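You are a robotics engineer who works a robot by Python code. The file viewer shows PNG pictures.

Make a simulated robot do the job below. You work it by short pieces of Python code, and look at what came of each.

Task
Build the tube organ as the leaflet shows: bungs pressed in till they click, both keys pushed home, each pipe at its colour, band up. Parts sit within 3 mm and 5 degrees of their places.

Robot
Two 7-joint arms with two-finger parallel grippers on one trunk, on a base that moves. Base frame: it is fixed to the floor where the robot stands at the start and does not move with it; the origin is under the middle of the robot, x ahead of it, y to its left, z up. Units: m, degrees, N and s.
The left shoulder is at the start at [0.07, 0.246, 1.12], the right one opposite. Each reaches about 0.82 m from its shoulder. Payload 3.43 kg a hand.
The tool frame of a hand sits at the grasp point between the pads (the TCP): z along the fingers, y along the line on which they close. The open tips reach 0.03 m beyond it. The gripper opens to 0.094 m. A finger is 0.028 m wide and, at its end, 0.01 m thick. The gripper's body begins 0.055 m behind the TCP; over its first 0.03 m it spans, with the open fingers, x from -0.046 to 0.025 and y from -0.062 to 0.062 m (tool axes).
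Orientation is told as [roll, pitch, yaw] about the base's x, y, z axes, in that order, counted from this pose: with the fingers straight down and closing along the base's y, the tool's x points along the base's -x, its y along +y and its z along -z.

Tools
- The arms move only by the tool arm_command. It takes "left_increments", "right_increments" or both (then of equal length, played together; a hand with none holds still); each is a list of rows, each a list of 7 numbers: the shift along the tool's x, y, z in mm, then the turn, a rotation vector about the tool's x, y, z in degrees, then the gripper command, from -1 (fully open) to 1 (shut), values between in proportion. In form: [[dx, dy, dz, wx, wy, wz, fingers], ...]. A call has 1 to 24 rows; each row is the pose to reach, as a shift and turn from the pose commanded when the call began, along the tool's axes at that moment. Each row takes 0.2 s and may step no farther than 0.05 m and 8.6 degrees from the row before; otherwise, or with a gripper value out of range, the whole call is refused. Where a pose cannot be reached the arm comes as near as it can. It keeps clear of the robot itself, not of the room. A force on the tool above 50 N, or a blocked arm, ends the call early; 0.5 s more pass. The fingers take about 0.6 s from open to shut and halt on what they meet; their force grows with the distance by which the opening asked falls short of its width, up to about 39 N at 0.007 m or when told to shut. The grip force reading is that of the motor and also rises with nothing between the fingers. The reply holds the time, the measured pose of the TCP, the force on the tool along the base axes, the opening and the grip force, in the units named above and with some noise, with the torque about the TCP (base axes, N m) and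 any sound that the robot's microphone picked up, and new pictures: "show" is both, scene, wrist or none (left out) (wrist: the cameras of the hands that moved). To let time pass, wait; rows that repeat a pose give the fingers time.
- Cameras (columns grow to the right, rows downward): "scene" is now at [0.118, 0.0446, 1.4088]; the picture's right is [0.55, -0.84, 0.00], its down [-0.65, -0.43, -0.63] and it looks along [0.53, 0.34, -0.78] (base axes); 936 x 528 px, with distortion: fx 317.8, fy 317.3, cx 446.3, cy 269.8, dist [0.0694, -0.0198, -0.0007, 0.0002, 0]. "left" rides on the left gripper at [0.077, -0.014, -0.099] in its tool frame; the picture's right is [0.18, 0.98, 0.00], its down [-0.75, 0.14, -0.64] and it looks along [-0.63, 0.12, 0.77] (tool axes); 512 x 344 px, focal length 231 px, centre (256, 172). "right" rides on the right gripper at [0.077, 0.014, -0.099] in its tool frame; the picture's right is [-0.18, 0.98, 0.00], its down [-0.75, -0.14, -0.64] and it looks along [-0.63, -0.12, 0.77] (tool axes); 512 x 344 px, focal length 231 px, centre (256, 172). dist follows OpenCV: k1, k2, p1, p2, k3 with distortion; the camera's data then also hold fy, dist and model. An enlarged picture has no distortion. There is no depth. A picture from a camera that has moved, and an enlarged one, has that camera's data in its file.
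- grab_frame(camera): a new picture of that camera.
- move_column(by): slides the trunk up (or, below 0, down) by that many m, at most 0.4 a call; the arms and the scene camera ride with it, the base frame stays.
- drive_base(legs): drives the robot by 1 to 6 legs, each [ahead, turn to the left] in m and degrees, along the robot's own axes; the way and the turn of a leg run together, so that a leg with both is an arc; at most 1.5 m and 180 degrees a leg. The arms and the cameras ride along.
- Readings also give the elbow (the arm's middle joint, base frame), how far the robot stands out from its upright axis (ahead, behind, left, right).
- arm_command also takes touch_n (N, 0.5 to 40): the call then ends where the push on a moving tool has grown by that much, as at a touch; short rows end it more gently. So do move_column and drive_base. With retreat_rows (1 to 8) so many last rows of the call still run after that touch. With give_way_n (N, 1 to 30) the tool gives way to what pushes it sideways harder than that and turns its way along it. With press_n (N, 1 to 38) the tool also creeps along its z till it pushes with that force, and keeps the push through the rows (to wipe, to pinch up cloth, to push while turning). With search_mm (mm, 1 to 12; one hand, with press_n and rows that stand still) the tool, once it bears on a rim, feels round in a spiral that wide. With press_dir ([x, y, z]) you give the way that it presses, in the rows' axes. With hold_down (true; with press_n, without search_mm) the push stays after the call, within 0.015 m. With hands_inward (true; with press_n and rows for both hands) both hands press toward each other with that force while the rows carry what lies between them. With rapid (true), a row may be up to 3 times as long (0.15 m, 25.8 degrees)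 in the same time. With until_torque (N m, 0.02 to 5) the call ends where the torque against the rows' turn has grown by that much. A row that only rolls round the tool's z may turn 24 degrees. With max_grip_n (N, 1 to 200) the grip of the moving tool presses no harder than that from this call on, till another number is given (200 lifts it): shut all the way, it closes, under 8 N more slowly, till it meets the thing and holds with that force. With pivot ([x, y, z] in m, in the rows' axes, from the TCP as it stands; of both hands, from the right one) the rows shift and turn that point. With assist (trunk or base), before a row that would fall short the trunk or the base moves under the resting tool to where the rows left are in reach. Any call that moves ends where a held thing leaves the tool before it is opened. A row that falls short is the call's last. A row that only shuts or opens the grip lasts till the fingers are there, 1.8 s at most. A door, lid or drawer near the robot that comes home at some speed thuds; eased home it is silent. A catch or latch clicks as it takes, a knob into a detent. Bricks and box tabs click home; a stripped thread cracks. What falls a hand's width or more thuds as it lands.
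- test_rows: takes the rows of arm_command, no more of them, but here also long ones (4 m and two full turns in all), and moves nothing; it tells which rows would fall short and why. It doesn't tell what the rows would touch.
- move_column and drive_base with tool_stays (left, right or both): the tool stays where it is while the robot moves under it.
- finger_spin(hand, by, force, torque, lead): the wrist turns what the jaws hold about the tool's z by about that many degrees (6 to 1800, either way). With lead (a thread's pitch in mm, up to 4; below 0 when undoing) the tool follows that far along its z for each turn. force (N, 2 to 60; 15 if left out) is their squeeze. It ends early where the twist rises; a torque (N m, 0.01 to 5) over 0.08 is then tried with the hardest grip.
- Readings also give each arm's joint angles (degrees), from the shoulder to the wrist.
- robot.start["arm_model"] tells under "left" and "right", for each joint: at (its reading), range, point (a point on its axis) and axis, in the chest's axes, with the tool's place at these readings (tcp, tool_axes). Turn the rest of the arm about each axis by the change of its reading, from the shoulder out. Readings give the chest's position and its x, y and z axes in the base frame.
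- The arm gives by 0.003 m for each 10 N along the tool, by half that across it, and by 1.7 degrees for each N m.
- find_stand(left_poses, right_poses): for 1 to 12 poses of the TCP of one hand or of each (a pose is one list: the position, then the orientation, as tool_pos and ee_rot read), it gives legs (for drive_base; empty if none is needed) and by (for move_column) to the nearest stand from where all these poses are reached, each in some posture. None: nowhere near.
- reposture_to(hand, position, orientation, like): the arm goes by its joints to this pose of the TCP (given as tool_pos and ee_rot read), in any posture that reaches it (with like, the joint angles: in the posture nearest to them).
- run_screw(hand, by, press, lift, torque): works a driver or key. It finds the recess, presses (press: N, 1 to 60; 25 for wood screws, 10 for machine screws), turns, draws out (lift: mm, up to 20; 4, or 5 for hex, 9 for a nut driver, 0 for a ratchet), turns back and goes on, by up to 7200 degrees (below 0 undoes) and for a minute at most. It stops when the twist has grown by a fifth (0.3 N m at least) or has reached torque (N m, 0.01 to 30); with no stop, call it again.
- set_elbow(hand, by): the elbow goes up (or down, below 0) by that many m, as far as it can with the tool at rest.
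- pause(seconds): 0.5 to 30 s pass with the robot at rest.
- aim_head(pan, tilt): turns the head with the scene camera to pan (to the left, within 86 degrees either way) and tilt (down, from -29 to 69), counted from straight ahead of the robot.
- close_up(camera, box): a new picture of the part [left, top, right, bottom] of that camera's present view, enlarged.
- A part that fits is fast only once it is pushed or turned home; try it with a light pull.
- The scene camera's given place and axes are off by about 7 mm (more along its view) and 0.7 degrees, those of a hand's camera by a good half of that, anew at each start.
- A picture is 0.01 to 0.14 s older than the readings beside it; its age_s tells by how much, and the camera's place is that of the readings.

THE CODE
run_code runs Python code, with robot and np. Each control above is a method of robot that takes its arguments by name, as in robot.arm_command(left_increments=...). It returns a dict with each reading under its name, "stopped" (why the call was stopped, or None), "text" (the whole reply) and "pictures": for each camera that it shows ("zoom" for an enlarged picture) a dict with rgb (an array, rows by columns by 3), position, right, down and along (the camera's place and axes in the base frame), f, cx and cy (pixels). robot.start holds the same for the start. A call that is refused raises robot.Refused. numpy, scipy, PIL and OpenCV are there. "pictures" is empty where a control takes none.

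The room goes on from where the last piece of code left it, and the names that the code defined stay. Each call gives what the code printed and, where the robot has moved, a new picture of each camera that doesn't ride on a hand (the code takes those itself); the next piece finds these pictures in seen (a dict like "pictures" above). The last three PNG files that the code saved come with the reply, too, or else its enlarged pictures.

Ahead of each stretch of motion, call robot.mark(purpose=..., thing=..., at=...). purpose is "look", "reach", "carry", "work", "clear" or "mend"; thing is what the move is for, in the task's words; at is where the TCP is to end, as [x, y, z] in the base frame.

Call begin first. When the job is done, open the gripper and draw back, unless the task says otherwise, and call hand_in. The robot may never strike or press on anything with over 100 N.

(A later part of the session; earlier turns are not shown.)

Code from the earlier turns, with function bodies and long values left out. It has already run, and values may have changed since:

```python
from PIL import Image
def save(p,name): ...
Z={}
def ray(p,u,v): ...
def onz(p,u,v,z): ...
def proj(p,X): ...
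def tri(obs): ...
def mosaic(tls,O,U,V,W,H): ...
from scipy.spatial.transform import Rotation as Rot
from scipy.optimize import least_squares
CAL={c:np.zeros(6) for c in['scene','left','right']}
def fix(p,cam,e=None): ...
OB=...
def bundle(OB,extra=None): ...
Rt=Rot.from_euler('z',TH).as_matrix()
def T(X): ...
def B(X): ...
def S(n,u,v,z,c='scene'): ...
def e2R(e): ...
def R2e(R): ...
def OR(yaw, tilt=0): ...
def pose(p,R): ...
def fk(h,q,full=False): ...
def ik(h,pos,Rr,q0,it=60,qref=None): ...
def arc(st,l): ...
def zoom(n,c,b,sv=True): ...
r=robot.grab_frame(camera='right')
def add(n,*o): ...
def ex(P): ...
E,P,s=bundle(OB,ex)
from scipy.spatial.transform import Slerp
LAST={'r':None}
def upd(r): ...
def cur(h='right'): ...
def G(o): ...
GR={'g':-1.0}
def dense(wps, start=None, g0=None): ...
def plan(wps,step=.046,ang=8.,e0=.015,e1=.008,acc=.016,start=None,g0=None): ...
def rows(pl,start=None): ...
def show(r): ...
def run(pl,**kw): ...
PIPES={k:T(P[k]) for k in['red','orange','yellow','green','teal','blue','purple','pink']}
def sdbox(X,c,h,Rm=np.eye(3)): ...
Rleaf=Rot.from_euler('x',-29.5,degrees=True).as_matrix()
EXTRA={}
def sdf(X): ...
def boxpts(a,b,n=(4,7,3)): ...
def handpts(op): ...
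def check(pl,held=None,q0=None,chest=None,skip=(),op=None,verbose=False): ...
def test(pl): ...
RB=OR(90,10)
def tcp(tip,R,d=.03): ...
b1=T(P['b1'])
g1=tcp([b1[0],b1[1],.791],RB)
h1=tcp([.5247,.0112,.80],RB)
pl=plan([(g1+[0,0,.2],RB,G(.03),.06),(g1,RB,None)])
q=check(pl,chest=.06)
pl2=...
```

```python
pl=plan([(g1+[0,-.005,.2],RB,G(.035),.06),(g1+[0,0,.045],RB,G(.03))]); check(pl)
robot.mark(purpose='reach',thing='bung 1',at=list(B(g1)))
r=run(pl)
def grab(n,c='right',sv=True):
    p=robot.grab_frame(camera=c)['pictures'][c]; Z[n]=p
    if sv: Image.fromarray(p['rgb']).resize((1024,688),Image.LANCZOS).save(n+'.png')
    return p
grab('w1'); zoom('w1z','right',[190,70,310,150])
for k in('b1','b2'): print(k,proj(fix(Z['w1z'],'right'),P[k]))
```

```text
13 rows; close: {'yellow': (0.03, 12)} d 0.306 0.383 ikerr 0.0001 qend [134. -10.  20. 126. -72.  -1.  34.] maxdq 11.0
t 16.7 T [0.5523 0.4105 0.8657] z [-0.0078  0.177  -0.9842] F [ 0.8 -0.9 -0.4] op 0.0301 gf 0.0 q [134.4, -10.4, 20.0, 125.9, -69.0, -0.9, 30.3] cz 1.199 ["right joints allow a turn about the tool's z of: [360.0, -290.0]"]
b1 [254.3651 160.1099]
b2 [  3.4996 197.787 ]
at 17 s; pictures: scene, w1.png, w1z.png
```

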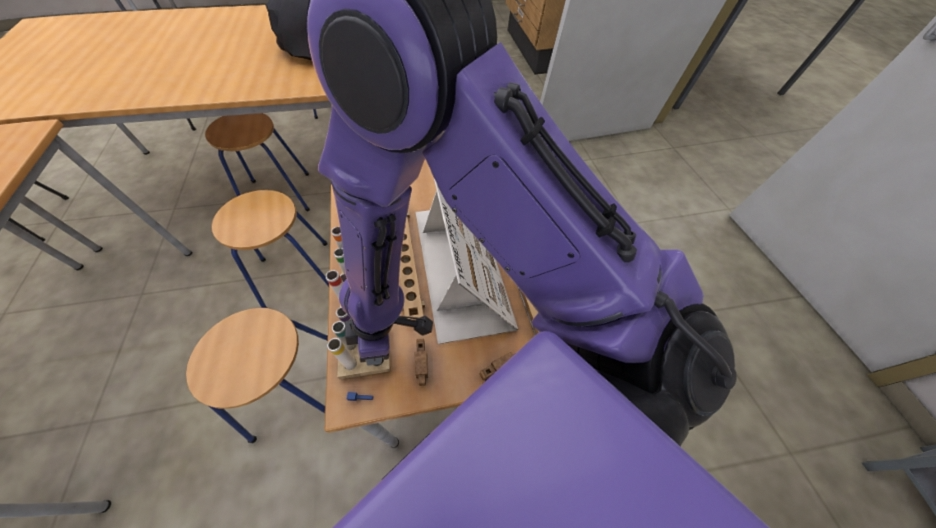

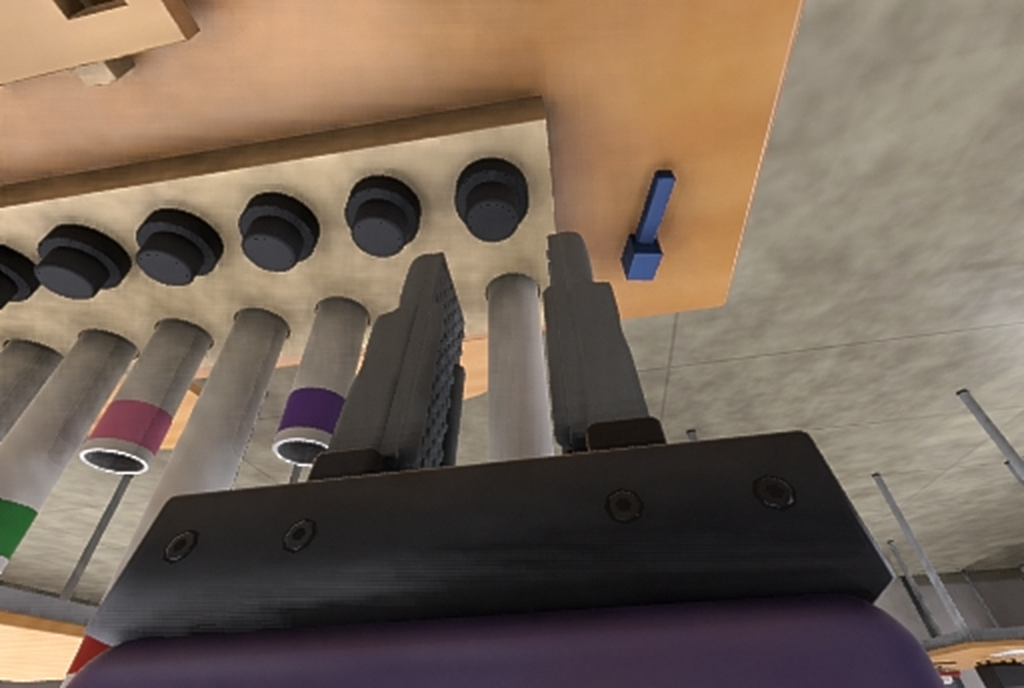

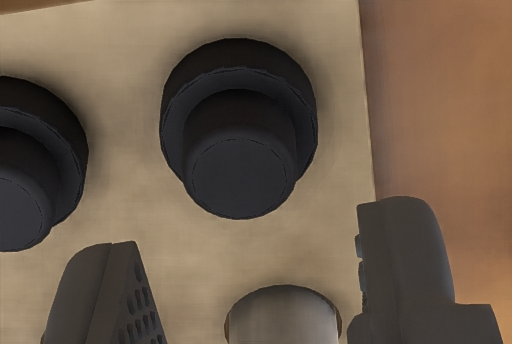

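```python
def gam(n,g=.6,sc=2):
    im=(255*(Z[n]['rgb']/255.)**g).astype(np.uint8); Image.fromarray(im).resize((im.shape[1]*sc,im.shape[0]*sc),Image.LANCZOS).save(n+'.png')
zoom('w1y','right',[10,70,220,210],False); gam('w1y'); gam('w1z')
zoom('w1k','right',[265,40,365,150],False); gam('w1k')
TP={'w1':cur()}
p,R=cur(); c=Z['w1']; print(R.T@(c['position']-B(p)),R.T@c['right'],R.T@c['down'],R.T@c['along'])
```

```text
[ 0.0764  0.0146 -0.0999] [-0.1852  0.9827  0.0018] [-0.7543 -0.1409 -0.6412] [-0.6299 -0.1201  0.7674]
at 17 s; pictures: w1y.png, w1z.png, w1k.png
```

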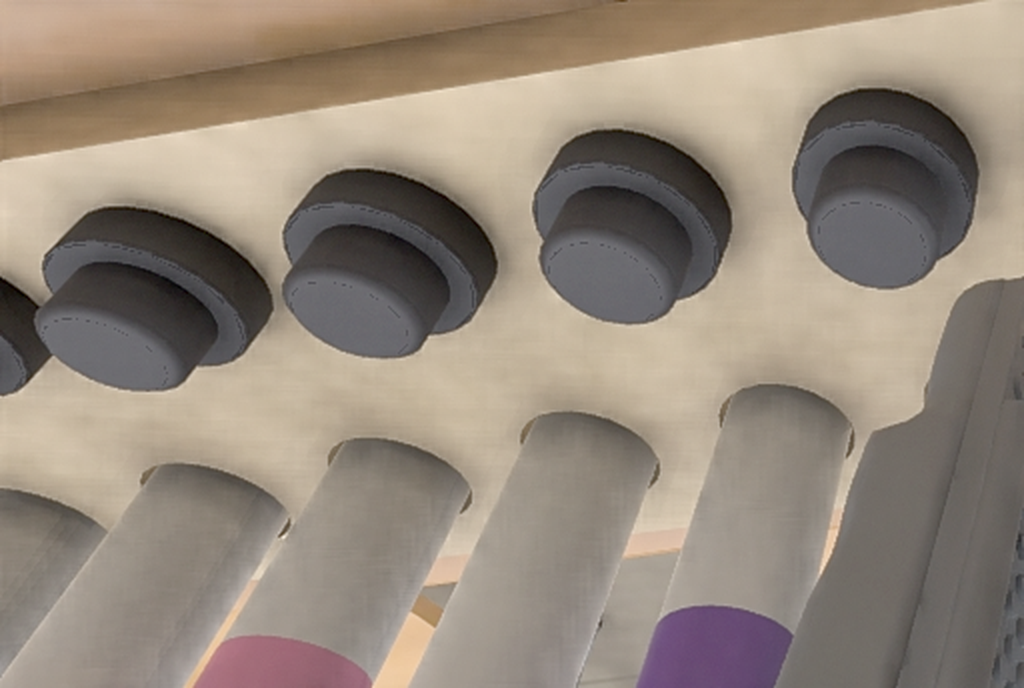

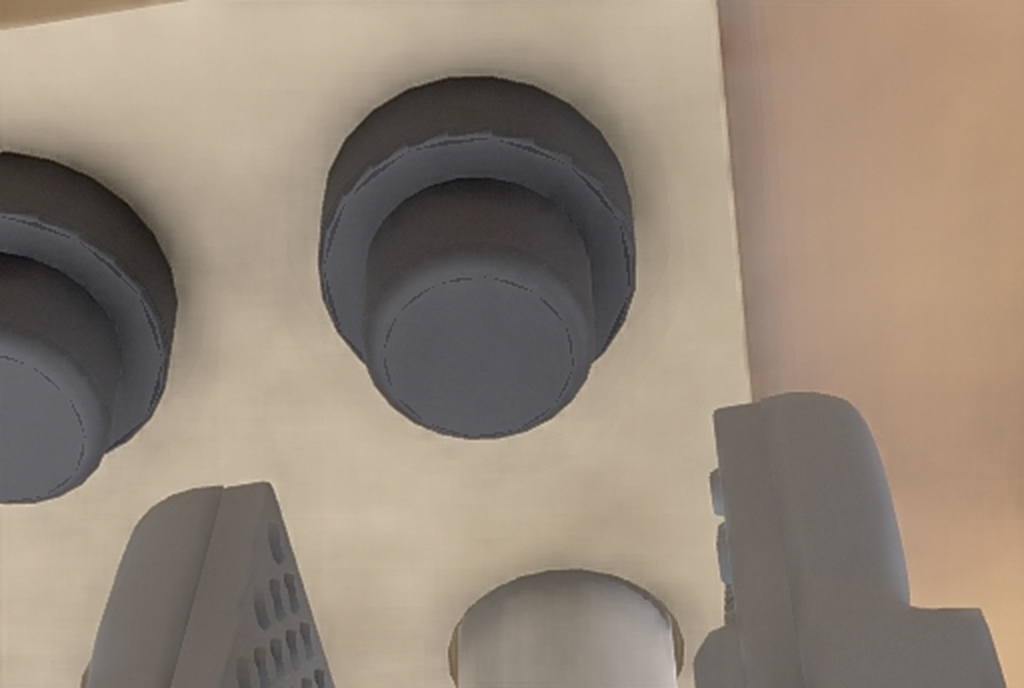

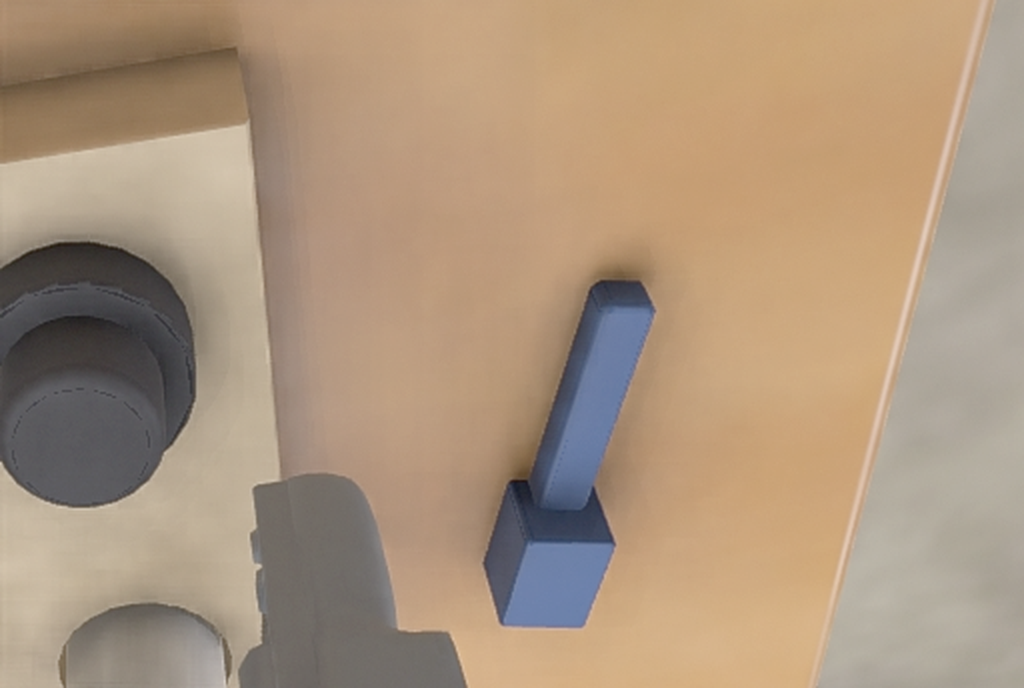

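```python
def add2(n,pic,u,v,c='right'): add(n,(pic,c,u/2,v/2))
add2('b1','w1z',479,356); add2('b2','w1y',873,243); add2('b3','w1y',607,281); add2('b4','w1y',350,317); add2('b5','w1y',106,353)
add2('rackc1','w1k',249,123); add('pink',('w1','right',114/2,461/2))
add2('kN1','w1k',525,542);add2('kN2','w1k',614,544);add2('kN3','w1k',584,627);add2('kN4','w1k',503,626)
add('kN1',('kz','scene',408,188));add('kN2',('kz','scene',389,292));add('kN3',('kz','scene',260,288));add('kN4',('kz','scene',284,182))
Rc_t=np.array([[-0.1825,0.9832,0],[-0.7532,-0.1398,-0.6428],[-0.632,-0.1173,0.766]]).T; pc_t=np.array([.077,.0143,-.0995])
def toolcam(pic): # the camera of that picture in the tool frame
    q=dict(Z[pic]); q['position']=pc_t; q['right'],q['down'],q['along']=Rc_t.T; return q
FO=[('w1z',-.0301/2,271/2,483/2),('w1z',.0301/2,714/2,410/2),('right1',-.047,345/2,269/2),('right1',.047,657/2,218/2)]
def bundle(OB,extra=None,P0=None):
    names=list(OB); X0=[(P0[n] if P0 and n in P0 else tri([(fix(Z[p],c),u,v) for p,c,u,v in OB[n]])[0]) for n in names]
    cams=['scene','left','right']; idx={n:i for i,n in enumerate(names)}
    grp={}
    for n in names:
        for p,c,u,v in OB[n]: grp.setdefault((p,c),[]).append((idx[n],u,v))
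    grp={k:np.array(v) for k,v in grp.items()}
    def res(x):
        E={c:x[6*i:6*i+6] for i,c in enumerate(cams)}; XX=x[21:].reshape(-1,3); r=[]
        for (p,c),a in grp.items():
            r+=list(((proj(fix(Z[p],c,E[c]),XX[a[:,0].astype(int)])-a[:,1:])/max(1.0,Z[p]['f']/(700 if c=='scene' else 400))).ravel())
        for p,y,u,v in FO: r+=list((proj(fix(toolcam(p),'right',E['right']),[x[18],y+np.sign(y)*x[20],x[19]])-[u,v])/max(1,Z[p]['f']/400))
        r+=[(x[18]-.011)/.004,(x[19]-.03)/.001,(x[20]-.0005)/.0007]
        for c in cams:
            s=1 if c=='scene' else .55
            r+=list(E[c][:3]/(0.006*s))+list(E[c][3:]/np.radians(0.5*s))
        if extra: r+=list(extra(dict(zip(names,XX))))
        return np.array(r)
    s=least_squares(res,np.r_[CAL['scene'],CAL['left'],CAL['right'],.011,.03,0,np.ravel(X0)],x_scale=0.001,loss='soft_l1')
    print('finger',s.x[18:21])
    return {c:s.x[6*i:6*i+6] for i,c in enumerate(cams)},dict(zip(names,s.x[21:].reshape(-1,3))),s
def refit(v=True):
    global P
    E,P,s=bundle(OB,ex,P); CAL.update(E); print(E,np.sqrt(np.mean(s.fun**2)))
    if v:
      for k in (P if v is True else v): print(k,T(P[k]),np.round([np.linalg.norm(proj(fix(Z[p],c),P[k])-[u,v]) for p,c,u,v in OB[k]],1))
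refit()
```

```text
finger [0.0128 0.03   0.0009]
{'scene': array([ 0.0071, -0.004 ,  0.0045,  0.0012,  0.0054,  0.0063]), 'left': array([-0.0007,  0.0045, -0.0027, -0.0034, -0.0048, -0.002 ]), 'right': array([ 0.003 , -0.0045,  0.0013, -0.0118,  0.0015, -0.0093])} 0.4091119891623133
foot1 [0.5741 0.281  0.7638] [1.1 0.3 0.6 0.6 0.3]
pAhole [0.4865 0.1856 0.7884] [3.6 0.2 0.7]
pBhole [0.5678 0.3216 0.7884] [1.  0.4 0.5 0.1 0.4]
rackc1 [0.5314 0.3937 0.7817] [1.1 0.1 2.1 1.1 0.5]
rackc2 [0.5332 0.5024 0.7824] [0.9 0.2 3.2 1.3]
railsq [0.654  0.3274 0.7873] [1.1 0.1 1.1 0.5 0.6]
railh1 [0.6957 0.3279 0.7874] [0.8 0.1 0.5 0.6 0.5]
railh2 [0.734  0.3283 0.7869] [0.4 0.2 0.3 0.3 0.4]
h1 [0.5247 0.0116 0.7895] [0.6 0.2]
h2 [0.5628 0.0114 0.7894] [0.5 0.4 0.7]
h3 [0.6005 0.0114 0.7894] [0.2 0.2 0.3]
h4 [0.6385 0.0114 0.7895] [0.6 0.  0.4]
h5 [0.6763 0.0117 0.7894] [0.2 0.2 0.2]
teal [0.6    0.4741 0.8816] [1.3 0.1 0.5 0.8]
purple [0.6433 0.4727 0.8604] [1.1 0.6 0.2 1.3]
plate [0.4602 0.0537 0.7665] [2.3 0.6 0.4]
E [ 0.6007 -0.0182  0.7895] [1.6 0.3 0.5 0.5]
F [ 0.6384 -0.0178  0.7895] [1.  0.4 0.1 0. ]
h6 [0.7144 0.0115 0.7895] [0.1 0.1]
h7 [0.7526 0.0115 0.7894] [0.2 0.3]
h8 [0.7907 0.0117 0.7895] [0.2 0.2]
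yellow [0.5547 0.475  0.9045] [0.9 0.5 0.2]
red [0.6887 0.4722 0.9362] [0.8 0.8 0.8]
green [0.7766 0.47   0.8943] [0.8 0.4 0.7]
orange [0.8207 0.4693 0.918 ] [0.6 0.4 0.6]
blue [0.8619 0.4661 0.8719] [0.7 1.1]
pink [0.7335 0.4712 0.8533] [0.8 2.4 0.3]
b1 [0.5555 0.4176 0.803 ] [5.5 0.4 1.3]
b2 [0.5993 0.4164 0.803 ] [2.5 0.9 1.3 0.5]
b3 [0.6431 0.4153 0.803 ] [1.  0.2 2.  0.4]
b4 [0.6873 0.4141 0.803 ] [0.5 2.2 0.4]
b5 [0.7313 0.4129 0.8031] [0.7 1.7 0.6]
b6 [0.7743 0.4114 0.8031] [1.2 0.6]
b7 [0.8183 0.4104 0.8031] [2.  0.9]
b8 [0.8622 0.4093 0.8031] [1.2 0.5]
kN1 [0.4972 0.4666 0.7761] [0.1 0.9]
kN2 [0.4839 0.4692 0.7767] [0. 0.]
kN3 [0.4873 0.486  0.7764] [0.2 1.5]
kN4 [0.5004 0.4826 0.777 ] [0.2 1.3]
at 17 s; pictures: none, as the robot has not moved
```

```python
c=fix(Z['w1z'],'right'); b1=T(P['b1'])
def rad_z(c,ctr,u,v,r): # height at which the ray meets the cylinder radius r (near side)
    o=T(c['position']); d=T(ray(c,u,v)); a=d[:2]@d[:2]; b=2*d[:2]@(o-ctr)[:2]; cc=(o-ctr)[:2]@(o-ctr)[:2]-r*r
    t=(-b-np.sqrt(b*b-4*a*cc))/2/a; return (o+t*d)[2]
def rdist(c,ctr,u,v):
    o=T(c['position']); d=T(ray(c,u,v)); d2=d[:2]/np.linalg.norm(d[:2]); w=(ctr-o)[:2]; return d2[0]*w[1]-d2[1]*w[0]
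print('flange r',rdist(c,b1,318/2,250/2),rdist(c,b1,636/2,250/2),'stub r',rdist(c,b1,364/2,310/2),rdist(c,b1,594/2,310/2))
print(rad_z(c,b1,239,38,.014),rad_z(c,b1,239,66.5,.014),rad_z(c,b1,239,89.5,.0095))
print('rack bottom',[T(onz(fix(Z['w1k'],'right'),237/2,48/2,z)) for z in(.76,.762,.764)])
```

```text
flange r 0.014663313947691561 -0.014169606178083681 stub r 0.0102740731481788 -0.010000118506207026
0.7819801694684526 0.7913676883498095 0.7910389029006474
rack bottom [array([0.5312, 0.3946, 0.76  ]), array([0.5312, 0.3938, 0.762 ]), array([0.5313, 0.393 , 0.764 ])]
at 17 s; pictures: none, as the robot has not moved
```

```python
def hold(g,n=1,**kw):
    r=upd(robot.arm_command(right_increments=[[0,0,0,0,0,0,g]]*n,**kw)); GR['g']=g; show(r); return r
g1=tcp([b1[0],b1[1],.7932],RB)
r=run(plan([(g1+[0,0,.015],RB,None,.005),(g1,RB,None)],e1=.004)); print(cur()[0]-g1)
r=hold(1.0)
grab('w2',sv=False); zoom('w2z','right',[190,90,310,170],False); gam('w2z')
```

```text
t 18.3 T [0.5559 0.4149 0.8241] z [ 0.0036  0.1754 -0.9845] F [-0.2  1.2 -0.3] op 0.0301 gf 0.1 q [120.5, 0.8, 23.4, 120.5, -105.7, -16.0, 64.5] cz 1.1991 ["right joints allow a turn about the tool's z of: [120.0, -300.0]"]
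[0.0004 0.0025 0.0014]
t 18.8 T [0.5558 0.4151 0.824 ] z [ 0.0036  0.1754 -0.9845] F [ 0.1  0.6 -0.1] op 0.0186 gf 39.1 q [120.5, 0.8, 23.4, 120.5, -105.7, -16.0, 64.5] cz 1.1991 ["right joints allow a turn about the tool's z of: [120.0, -300.0]"]
at 19 s; pictures: scene, w2z.png
```

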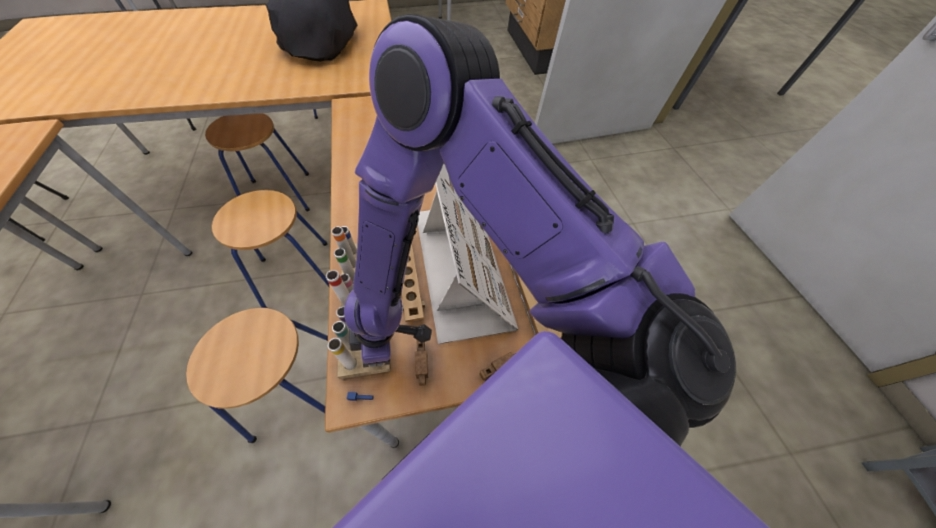

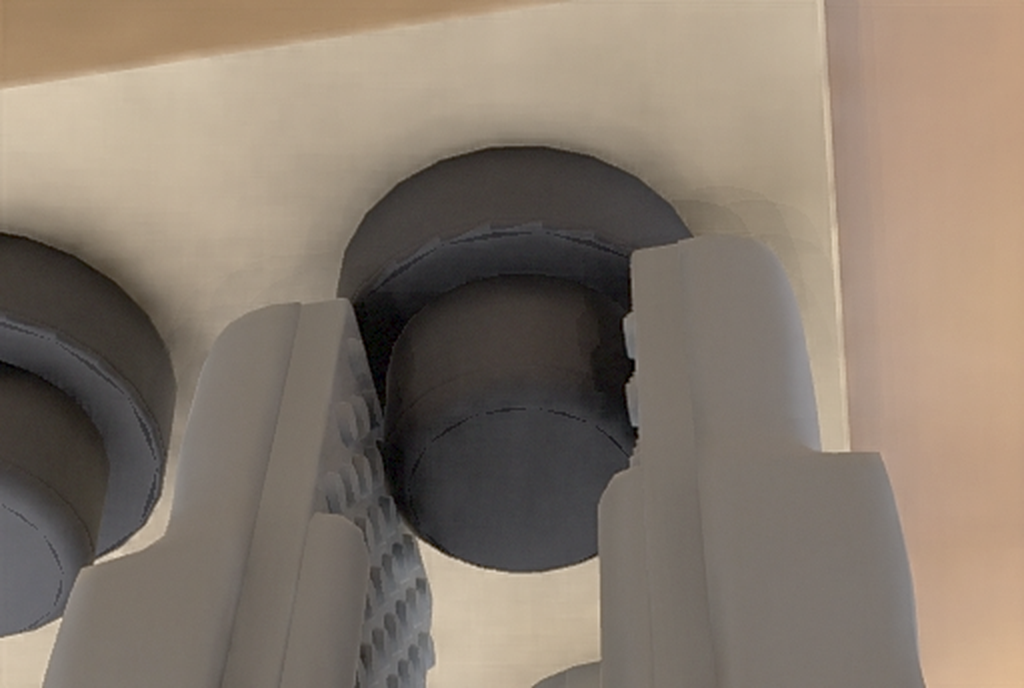

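```python
c=fix(Z['w2z'],'right'); bt=T(onz(c,522/2,487/2,.803)); print(bt,b1)
def inhand(X): p,R=cur(); return R.T@B(np.asarray(X)-p)
HB={'top':inhand(bt),'R':cur()[1]}; print(HB['top'])
# track the commanded pose
pm,Rm=TP['w1']; c1=(tcp([0.5535,0.4166,.791],RB)+[0,0,.045],RB)
CMD=[c1[0]+T(c1[1]@Rm.T@B(g1-pm)),c1[1]@Rm.T@RB]; print('cmd',CMD[0],cur()[0]-CMD[0])
def cmd(): return CMD[0].copy(),CMD[1].copy()
def sync(): CMD[0],CMD[1]=cur()
def run(pl,free=True,**kw):
    while pl:
        n=len(pl) if len(pl)<=24 else int(np.ceil(len(pl)/np.ceil(len(pl)/24)))
        ch,pl=pl[:n],pl[n:]
        r=upd(robot.arm_command(right_increments=rows(ch,cmd()),**kw)); GR['g']=ch[-1][2]; show(r)
        CMD[0],CMD[1]=ch[-1][0].copy(),ch[-1][1].copy()
        e=cur()[0]-CMD[0]; ea=np.degrees(T(Rot.from_matrix(cur()[1]@CMD[1].T).as_rotvec())); print('   err mm',(e*1000).round(1),'deg',ea.round(1))
        if r['stopped'] or 'press_n' in kw or 'give_way_n' in kw or np.linalg.norm(e)>.006: sync()
        if r['stopped']: break
    return r
def go(wps,step=.046,e0=.015,e1=.008,**kw): return run(plan(wps,step=step,e0=e0,e1=e1,start=cmd()),**kw)
H=[T(P[f'h{i}']) for i in range(1,9)]
def over(top,R=None):   # TCP that puts the held bung's top centre at 'top'
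    R=HB['R'] if R is None else R
    return np.array(top)-T(R@HB['top'])
t1=over(H[0]+[0,0,.021+.032]); p0=cur()[0]
w=[(p0+[0,0,.05],HB['R'],None,.025),([.63,.395,1.07],None,None,.08),([.68,.25,1.155],None,None,.08),([.66,.03,.93],None,None,.08),(t1+[0.005,0,.02],None,None,.02),(t1,None,None)]
pl=plan(w,start=cmd(),e0=.008); check(pl,held=np.array([[0,0,.06]])); print(test(pl))
```

```text
[0.5562 0.4156 0.803 ] [0.5555 0.4176 0.803 ]
[ 0.0032 -0.0003  0.0208]
cmd [0.557  0.4132 0.8226] [-0.0012  0.0019  0.0014]
21 rows; close: {'leaf': (0.031, 10), 'table': (0.018, 0), 'yellow': (0.013, 0), 'teal': (0.024, 0)} d 0.253 0.356 ikerr 0.0048 qend [ 74. 146.  59. 143. -89. -60. -48.] maxdq 29.0
right hand would fall short: row 20 (row 20: joint 2, 4 at its end (1 is at the shoulder); short by 0.021 m and 0.0 degrees; another posture of the arm reaches the last pose; with assist the robot looks for a place from which the rows are in reach)
at 19 s; pictures: scene
```

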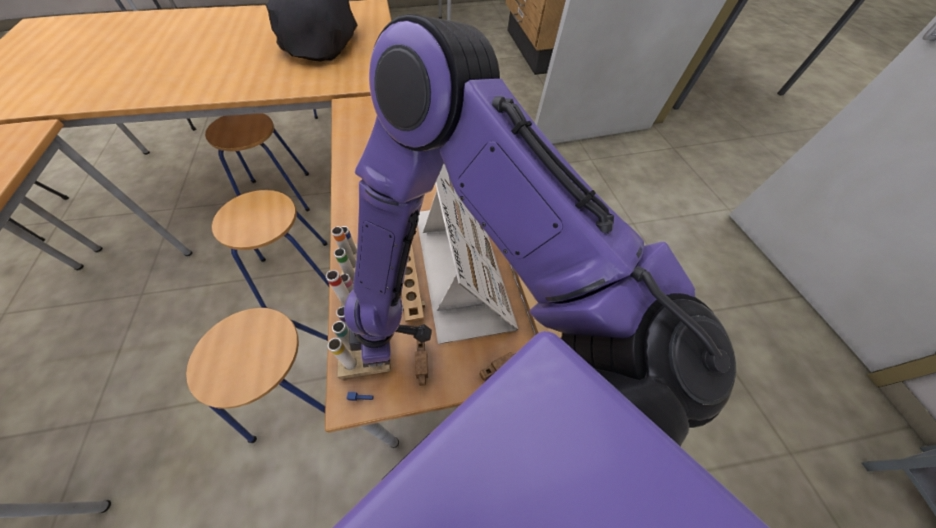

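```python
robot.mark(purpose='carry',thing='bung 1 to the board',at=list(B(over(H[0]+[0,0,.021]))))
pa=cur()[0]
r=upd(robot.move_column(by=0.058)); show(r); print(cur()[0]-pa); CMD[0]=CMD[0]+[0,0,cur()[0][2]-pa[2]]
grab('w3',sv=False); zoom('w3z','right',[190,90,310,170],False); gam('w3z')
p0=cmd()[0]
w=[([.62,.395,1.07],HB['R'],None,.08),([.68,.25,1.155],None,None,.08),([.66,.03,.93],None,None,.08),(t1+[0.005,0,.02],None,None,.02),(t1,None,None)]
pl=plan(w,start=cmd()); check(pl,held=np.array([[0,0,.06]])); print(test(pl))
```

```text
t 20.2 T [0.5569 0.4144 0.8813] z [ 0.0036  0.1754 -0.9845] F [ 0.5 -1.4 -0.8] op 0.0186 gf 39.0 q [120.4, 0.8, 23.3, 120.5, -106.3, -16.0, 65.0] cz 1.2574 
[ 0.0011 -0.0007  0.0573]
20 rows; close: {'leaf': (0.034, 9), 'yellow': (0.032, 0)} d 0.284 0.355 ikerr 0.0864 qend [ 169.   59.  -72.  136.  -17.    9. -128.] maxdq 50.0
every row is in reach
at 20 s; pictures: scene, w3z.png
```

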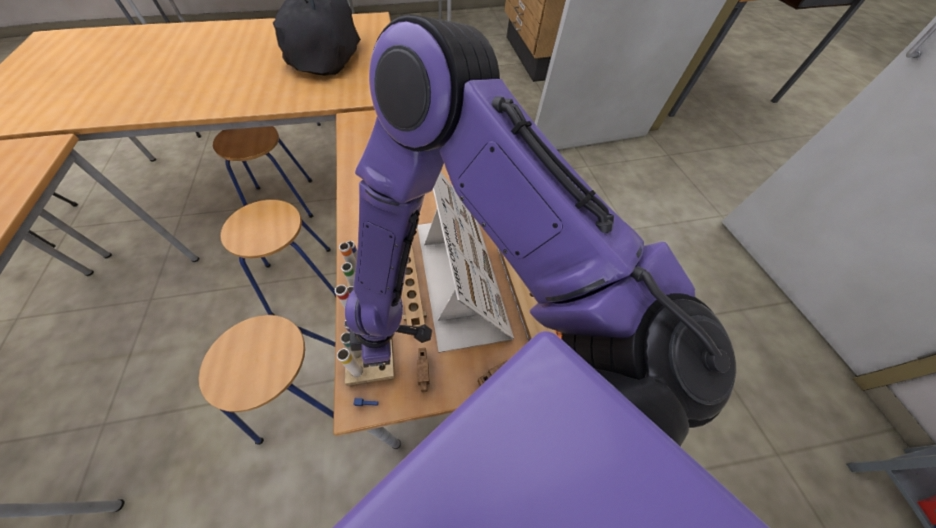

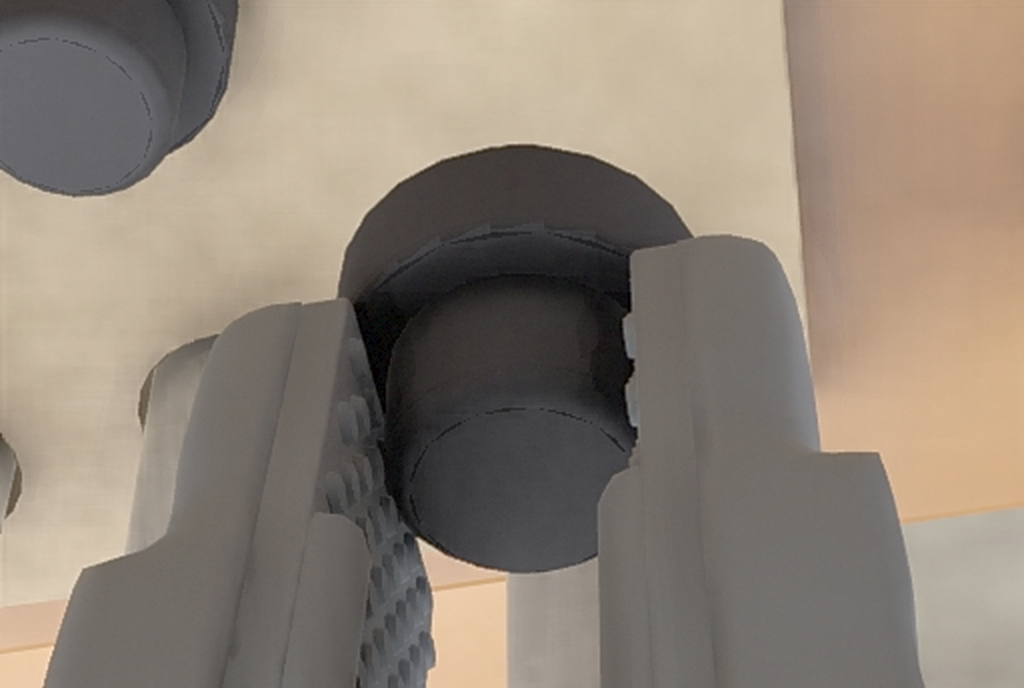

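```python
zoom('w3y','right',[100,10,310,150],False); gam('w3y')
r=run(pl)
grab('w4'); zoom('w4z','right',[170,50,350,170],False); gam('w4z')
for k in('h1','h2','h3','h4'): print(k,proj(fix(Z['w4z'],'right'),P[k])*2,proj(fix(Z['w4'],'right'),P[k])*2)
```

```text
t 24.8 T [0.5264 0.0099 0.8672] z [ 0.0005  0.1788 -0.9839] F [-0.5 -0.1  0.2] op 0.0186 gf 38.4 q [86.8, 143.4, 44.8, 135.8, -98.8, -60.9, -47.4] cz 1.2594 ["right joints allow a turn about the tool's z of: [220.0, -130.0]"]
   err mm [ 2.1 -1.3  3.7] deg [ 0.2  0.2 -0.1]
h1 [463.5024 246.1817] [502.9643 185.5544]
h2 [190.3478 292.7407] [406.9181 201.9254]
h3 [-67.0298 338.094 ] [316.4194 217.8724]
h4 [-312.7946  381.282 ] [230.004  233.0581]
at 25 s; pictures: scene, w3y.png, w4.png, w4z.png
```

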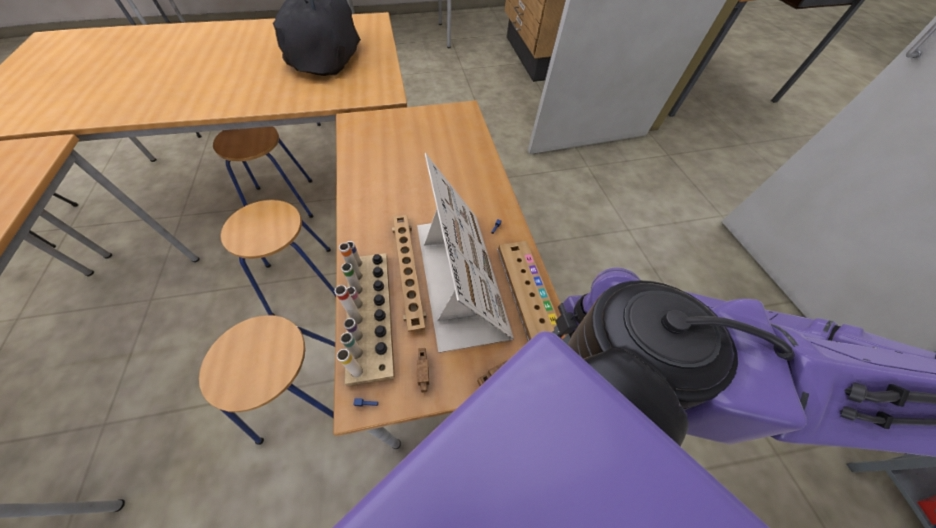

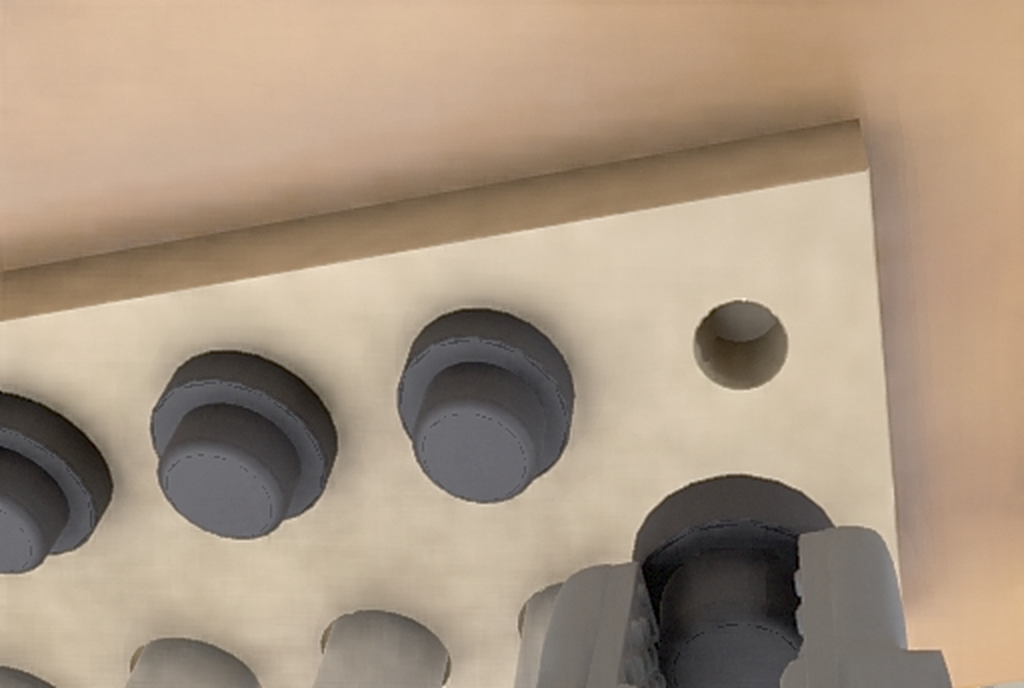

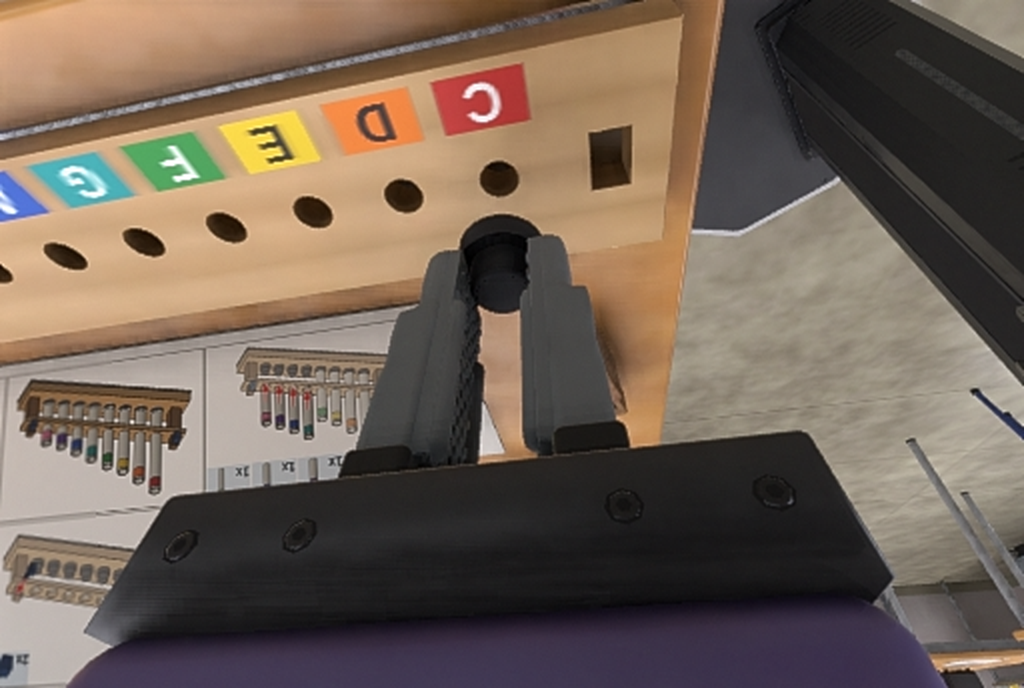

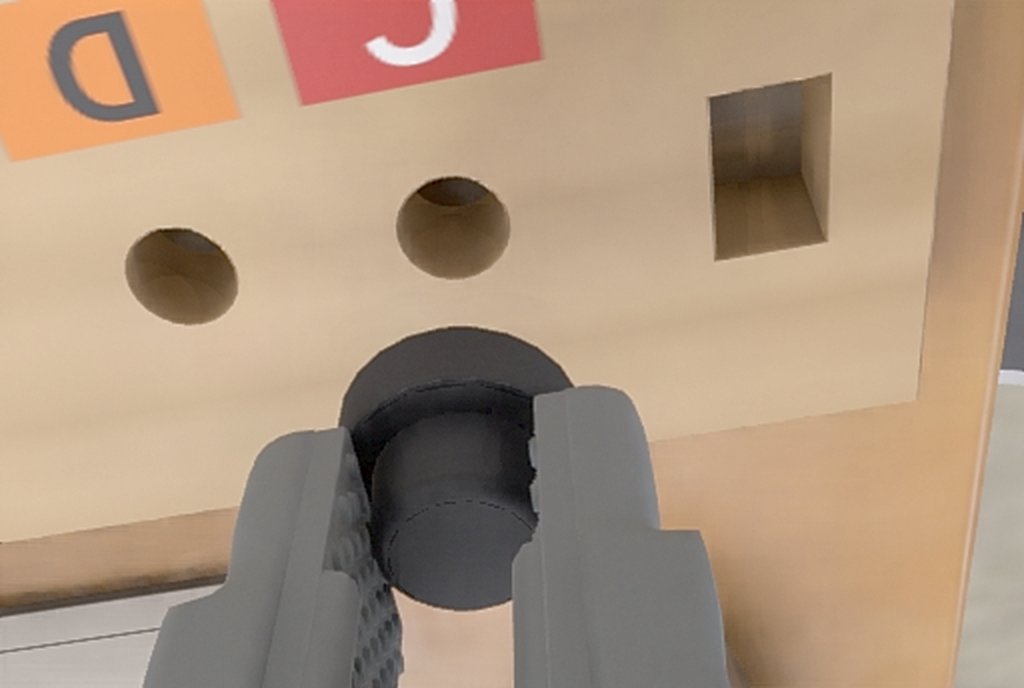

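```python
add2('h1','w4z',453.5,227.5);add2('h2','w4z',182,276)
for k,(u,v) in dict(h3=(313,212),h4=(226.5,227.5),h5=(144,242),h6=(66,256),E=(270,144),F=(174,162)).items(): add2(k,'w4',u,v)
for k,a,b in [('m1',(707,97),(456,364)),('m2',(832,73),(445,401)),('m3',(828,241),(380,377)),('m4',(715,261),(391,342))]:
    add2(k,'w4z',*a); add(k,('bd1','scene',*b))
add2('b2','w3y',475,456);add2('b3','w3y',217,495);add2('rackc1','w3y',869,170)
for k,a,b in [('f1',(515,179),(461,124)),('f2',(511,196),(466,139)),('f3',(471,186),(435,143)),('f4',(475,169),(430,128))]:
    add(k,('bd2','scene',*a),('a3','scene',*b))
FO+=[('w3z',-.0186/2,348/2,298/2),('w3z',.0186/2,631/2,251/2)][:0]
def ex(P): return [(P[k][2]-P['h1'][2])/0.0002 for k in['h2','h3','h4','h5','h6','h7','h8','E','F','m1','m2','m3','m4','f1','f2','f3','f4']]+[(P['pAhole'][2]-P['pBhole'][2])/.0003]+[(P[f'b{i}'][2]-P['b1'][2])/.0002 for i in range(2,9)]
refit([k for k in OB if k[0] in 'hmfb' or k=='rackc1'])
print('rack hole',T(onz(fix(Z['w3y'],'right'),741/2,344/2,P['rackc1'][2])), T(onz(fix(Z['w3y'],'right'),694/2,344/2,P['rackc1'][2])))
c=fix(Z['w2z'],'right'); print('held',T(onz(c,522/2,487/2,P['b1'][2])))
c=fix(Z['w4z'],'right'); print('hole d',T(onz(c,397/2,227/2,P['h1'][2]))-T(onz(c,510/2,227/2,P['h1'][2])))
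```

```text
finger [0.0115 0.03   0.001 ]
{'scene': array([ 0.0087, -0.0055,  0.0034, -0.0004,  0.0034,  0.007 ]), 'left': array([-0.0012,  0.0049, -0.0029, -0.003 , -0.0028, -0.0014]), 'right': array([ 0.0034, -0.003 ,  0.0017, -0.0092,  0.0011, -0.0094])} 0.5000158997905921
foot1 [0.5744 0.2812 0.7636] [1.6 0.4 1.2 0.3 0.3]
rackc1 [0.5315 0.3939 0.7819] [0.4 0.2 1.9 1.2 4.4 3.4]
h1 [0.5256 0.0108 0.788 ] [1.2 0.2 0.5]
h2 [0.5636 0.0108 0.788 ] [1.4 0.4 1.2 0.2]
h3 [0.6015 0.0108 0.788 ] [1.4 0.2 0.8 0.2]
h4 [0.6396 0.0108 0.788 ] [1.7 0.1 0.8 0.2]
h5 [0.6776 0.0109 0.788 ] [1.1 0.4 0.7 0.4]
h6 [0.7155 0.0109 0.788 ] [0.4 1.1 0.2]
h7 [0.7537 0.0111 0.788 ] [0.4 0.5]
h8 [0.7918 0.0114 0.788 ] [0.6 0.8]
blue [0.8626 0.4665 0.872 ] [1.  1.6]
b1 [0.5554 0.4183 0.8037] [5.7 0.9 1.7]
b2 [0.5992 0.4165 0.8037] [2.5 0.8 1.7 2.1 3.2]
b3 [0.6431 0.4154 0.8037] [0.8 0.2 2.3 2.1 4.4]
b4 [0.6871 0.4148 0.8037] [1.2 1.7 0.4]
b5 [0.731  0.4136 0.8037] [1.7 1.5 0.9]
b6 [0.7742 0.4116 0.8037] [0.8 0.4]
b7 [0.8182 0.4107 0.8037] [1.4 0.7]
b8 [0.862  0.4096 0.8037] [0.6 0.3]
m1 [ 0.4913 -0.0006  0.788 ] [0.2 0.8]
m2 [ 0.4761 -0.0007  0.788 ] [0.2 0.9]
m3 [0.4762 0.0225 0.788 ] [0.2 0.7]
m4 [0.4913 0.0226 0.788 ] [0.4 1.5]
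f1 [ 0.8408 -0.0004  0.7881] [1.1 0.9]
f2 [ 0.8264 -0.0004  0.788 ] [0.2 0.1]
f3 [0.8265 0.0228 0.788 ] [1.  0.7]
f4 [0.8409 0.023  0.788 ] [0.3 0.2]
rack hole [0.5559 0.4165 0.7819] [0.5637 0.415  0.7819]
held [0.5561 0.4164 0.8037]
hole d [ 0.0148 -0.0029  0.    ]
at 25 s; pictures: none, as the robot has not moved
```

```python
HB['top']=HB['top']+HB['R'].T@B([-0.0001,0.0008,0.0007])
H=[T(P[f'h{i}']) for i in range(1,9)]; BH=.0218
def bias(): return cur()[0]-CMD[0]
def Rbias(): return cur()[1]@CMD[1].T
t=over(H[0]+[0,0,BH+.019]); 
r=go([(t-bias(),Rbias().T@HB['R'],None)],e1=.004); print('off',(cur()[0]+T(cur()[1]@HB['top'])-H[0]))
grab('w5',sv=False); zoom('w5z','right',[170,50,350,170],False); gam('w5z')
print(proj(fix(Z['w5z'],'right'),P['h2'])*2,proj(fix(Z['w5z'],'right'),P['m4'])*2)
```

```text
t 25.7 T [0.5225 0.0109 0.8474] z [ 0.0092  0.1736 -0.9848] F [ 1.  -0.1 -0.8] op 0.0186 gf 39.0 q [86.3, 139.8, 41.2, 133.3, -103.1, -55.2, -46.4] cz 1.2584 ["right joints allow a turn about the tool's z of: [220.0, -190.0]"]
   err mm [-0.8  0.   2. ] deg [ 0.1 -0.1 -0.2]
off [-0.0028  0.0013  0.0391]
[140.1633 369.7424] [708.7238 356.4268]
at 26 s; pictures: scene, w5z.png
```

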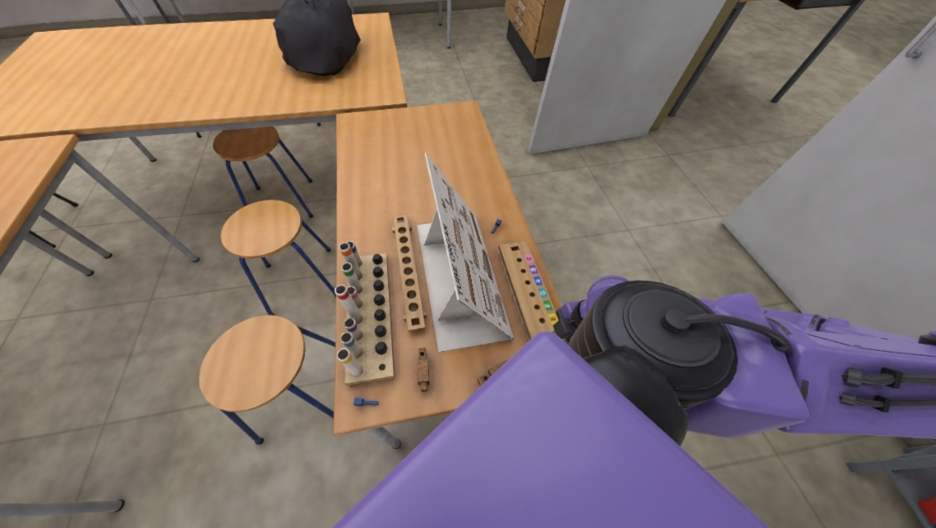

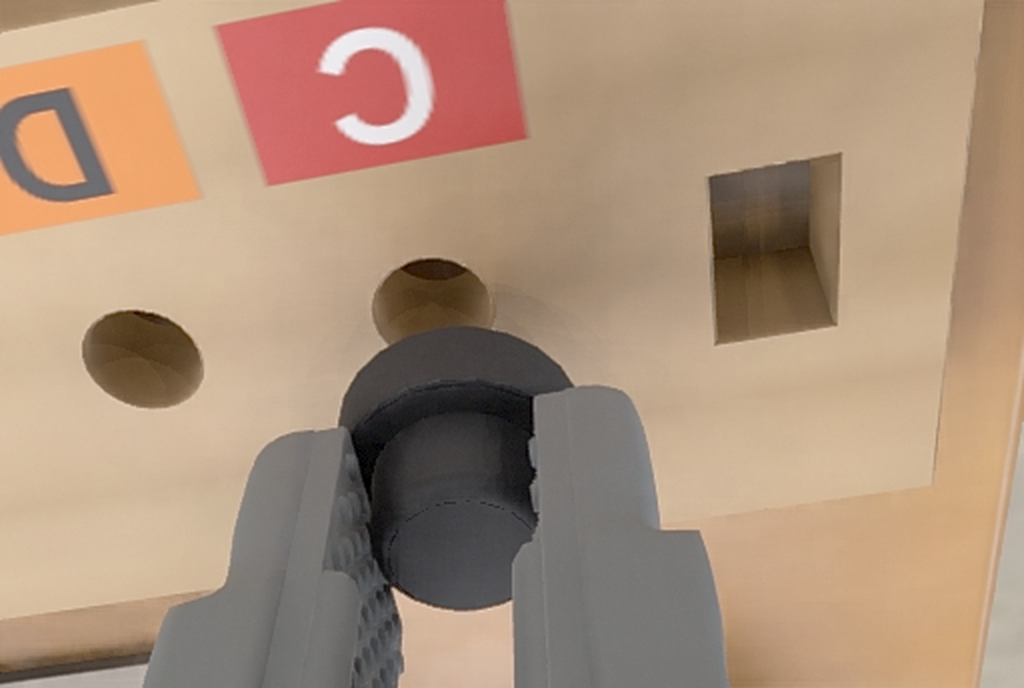

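```python
def camtool(p):
    Rm=np.stack([p['right'],p['down'],p['along']],1); U,_,Vt=np.linalg.svd(Rm@np.linalg.inv(Rc_t)); R=U@Vt
    return T(p['position']-R@pc_t),R
for n in('w5','w5z'): print(n,camtool(Z[n])[0],Z[n]['age_s'])
zoom('w6z','right',[170,50,350,170],False); gam('w6z'); print(camtool(Z['w6z'])[0],cur()[0],CMD[0])
for n in('w1','w1z','w1y','w2','w3','w3y','w4','w4z'): print(n,camtool(Z[n])[0])
for n,tp in(('right0',(T([0.3578,0.0035,1.0081]),e2R([-.1,0,.1]))),('right1',(T([0.4054,0.5698,1.0868]),e2R([-.1,0,40.7])))):
    c=Z[n];p,R=tp; print(R.T@(c['position']-B(p)),R.T@c['right'],R.T@c['down'],R.T@c['along'])
r=LAST['r']; Ca=np.array(r['chest axes']).T; print('fk',T(Ca@fk('right',r['right_joint angles'])[0]+r['chest position']))
```

```text
w5 [0.5222 0.0092 0.848 ] 0.027
w5z [0.5222 0.0092 0.848 ] 0.027
[0.5222 0.0092 0.848 ] [0.5225 0.0109 0.8474] [0.5232 0.0109 0.8454]
w1 [0.5523 0.4107 0.866 ]
w1z [0.5523 0.4107 0.866 ]
w1y [0.5523 0.4107 0.866 ]
w2 [0.5566 0.4137 0.8228]
w3 [0.5573 0.4124 0.881 ]
w3y [0.5573 0.4124 0.881 ]
w4 [0.5261 0.0098 0.8671]
w4z [0.5261 0.0098 0.8671]
[ 0.0773  0.0139 -0.1006] [-0.1845  0.9828 -0.0024] [-0.753  -0.1429 -0.6423] [-0.6316 -0.1167  0.7665]
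[ 0.0778  0.014  -0.1003] [-0.1835  0.983  -0.0013] [-0.7538 -0.1416 -0.6417] [-0.6309 -0.1167  0.767 ]
fk [0.5214 0.0119 0.8472]
at 26 s; pictures: w6z.png
```

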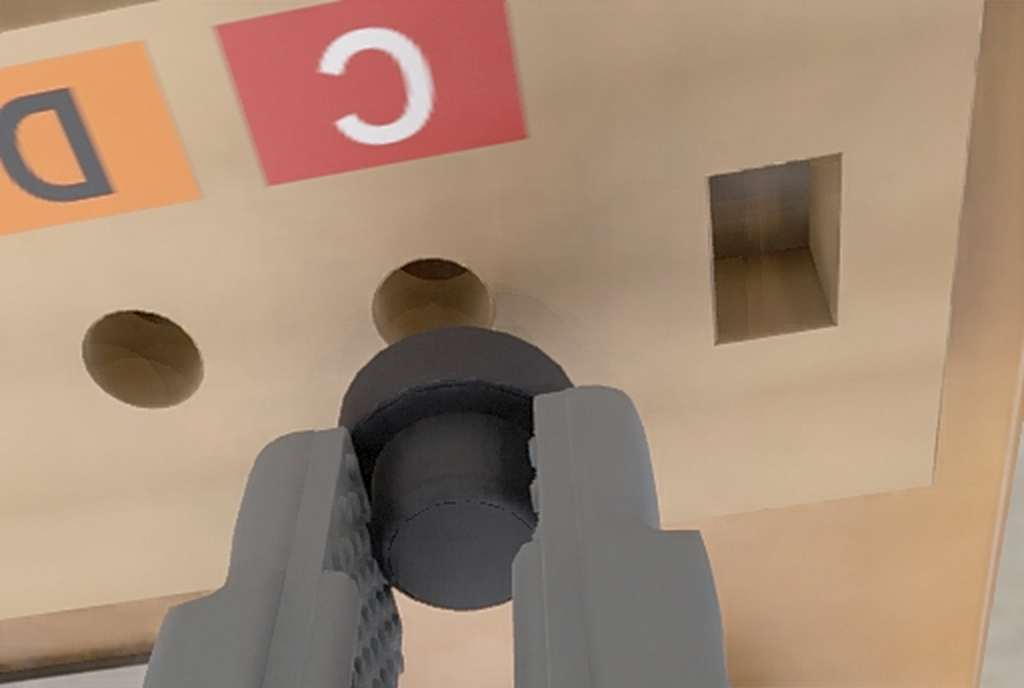

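```python
def Rz_x(z,y):  # from table z axis and approx y
    z=np.array(z);y=np.array(y);y=y-z*(y@z)/(z@z);y/=np.linalg.norm(y);z=z/np.linalg.norm(z);return Rt@np.stack([np.cross(y,z),y,z],1)
pc_t=np.array([.0772,.0141,-.1])
RD={'right0':(T([0.3578,0.0035,1.0081]),e2R([-.1,0,.1])),'right1':(T([0.4054,0.5698,1.0868]),e2R([-.1,0,40.7])),'w1':TP['w1'],
'w2':(np.array([0.5558,0.4151,0.824]),HB['R']),'w3':(np.array([0.5569,0.4144,0.8813]),HB['R']),
'w4':(np.array([0.5264,0.0099,0.8672]),Rot.from_rotvec(B(np.radians([.2,.2,-.1]))).as_matrix()@HB['R']),'w5':cur()}
grpn={'right0':['right0','Rz1'],'right1':['right1','Rz2','Rz3'],'w1':['w1','w1z','w1y','w1k'],'w2':['w2z'],'w3':['w3y','w3z'],'w4':['w4','w4z'],'w5':['w5z']}
ORIG={n:dict(Z[n]) for g in grpn.values() for n in g}
def setcam(n,tp):
    p,R=tp; U,_,Vt=np.linalg.svd(Rc_t); Z[n]['position']=B(p)+R@pc_t; Z[n]['right'],Z[n]['down'],Z[n]['along']=(R@U@Vt).T
for k,a in dict(h2=(143,359),m1=(707,177),m2=(842,153),m3=(837,325),m4=(716,345)).items(): add2(k,'w5z',*a)
add2('b1','w2z',522,487); OB['b1'].pop()
refit(['b2','b3','h2','m4'])
for g,ns in grpn.items():
    for n in ns: setcam(n,RD[g])
refit(['b1','b2','b3','h1','h2','h8','m1','m4','rackc1'])
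```

```text
finger [0.0114 0.03   0.001 ]
{'scene': array([ 0.0085, -0.0041,  0.0038,  0.0006,  0.0031,  0.0071]), 'left': array([-0.001 ,  0.0043, -0.0025, -0.0028, -0.0021, -0.0013]), 'right': array([ 0.0034, -0.0028,  0.0025, -0.0068,  0.0021, -0.0091])} 0.6166736462367187
b2 [0.599  0.4169 0.803 ] [2.6 1.  1.7 2.3 3.2]
b3 [0.6428 0.4158 0.803 ] [0.7 0.4 2.6 2.2 4.6]
h2 [0.5632 0.0111 0.7871] [1.5 0.8 0.8 1.2 3.9]
m4 [0.4905 0.0228 0.7871] [2.7 1.2 3.9]
finger [0.0116 0.0301 0.001 ]
{'scene': array([ 0.0073, -0.0046,  0.0037, -0.0002,  0.0043,  0.0065]), 'left': array([-0.0004,  0.0041, -0.0024, -0.0029, -0.0027, -0.0016]), 'right': array([ 0.0032, -0.0029,  0.0025, -0.0054,  0.0029, -0.0063])} 0.43756648079481975
b1 [0.5553 0.4188 0.8023] [5.5 0.5 1.4]
b2 [0.5992 0.4178 0.8022] [3.  1.7 0.7 1.  1.9]
b3 [0.6433 0.4167 0.8023] [1.9 0.9 2.1 0.7 2.1]
h1 [0.5257 0.0115 0.7869] [0.9 0.2 0.3]
h2 [0.5634 0.0113 0.7869] [1.4 0.6 1.2 1.5 2. ]
h8 [0.792  0.0118 0.7869] [0.6 0.8]
m1 [ 0.4908 -0.      0.7869] [1.9 0.3 1.7]
m4 [0.4908 0.0233 0.7869] [2.  0.8 1.4]
rackc1 [0.5309 0.3949 0.7812] [1.8 0.1 2.7 1.4 0.9 1.6]
at 26 s; pictures: none, as the robot has not moved
```

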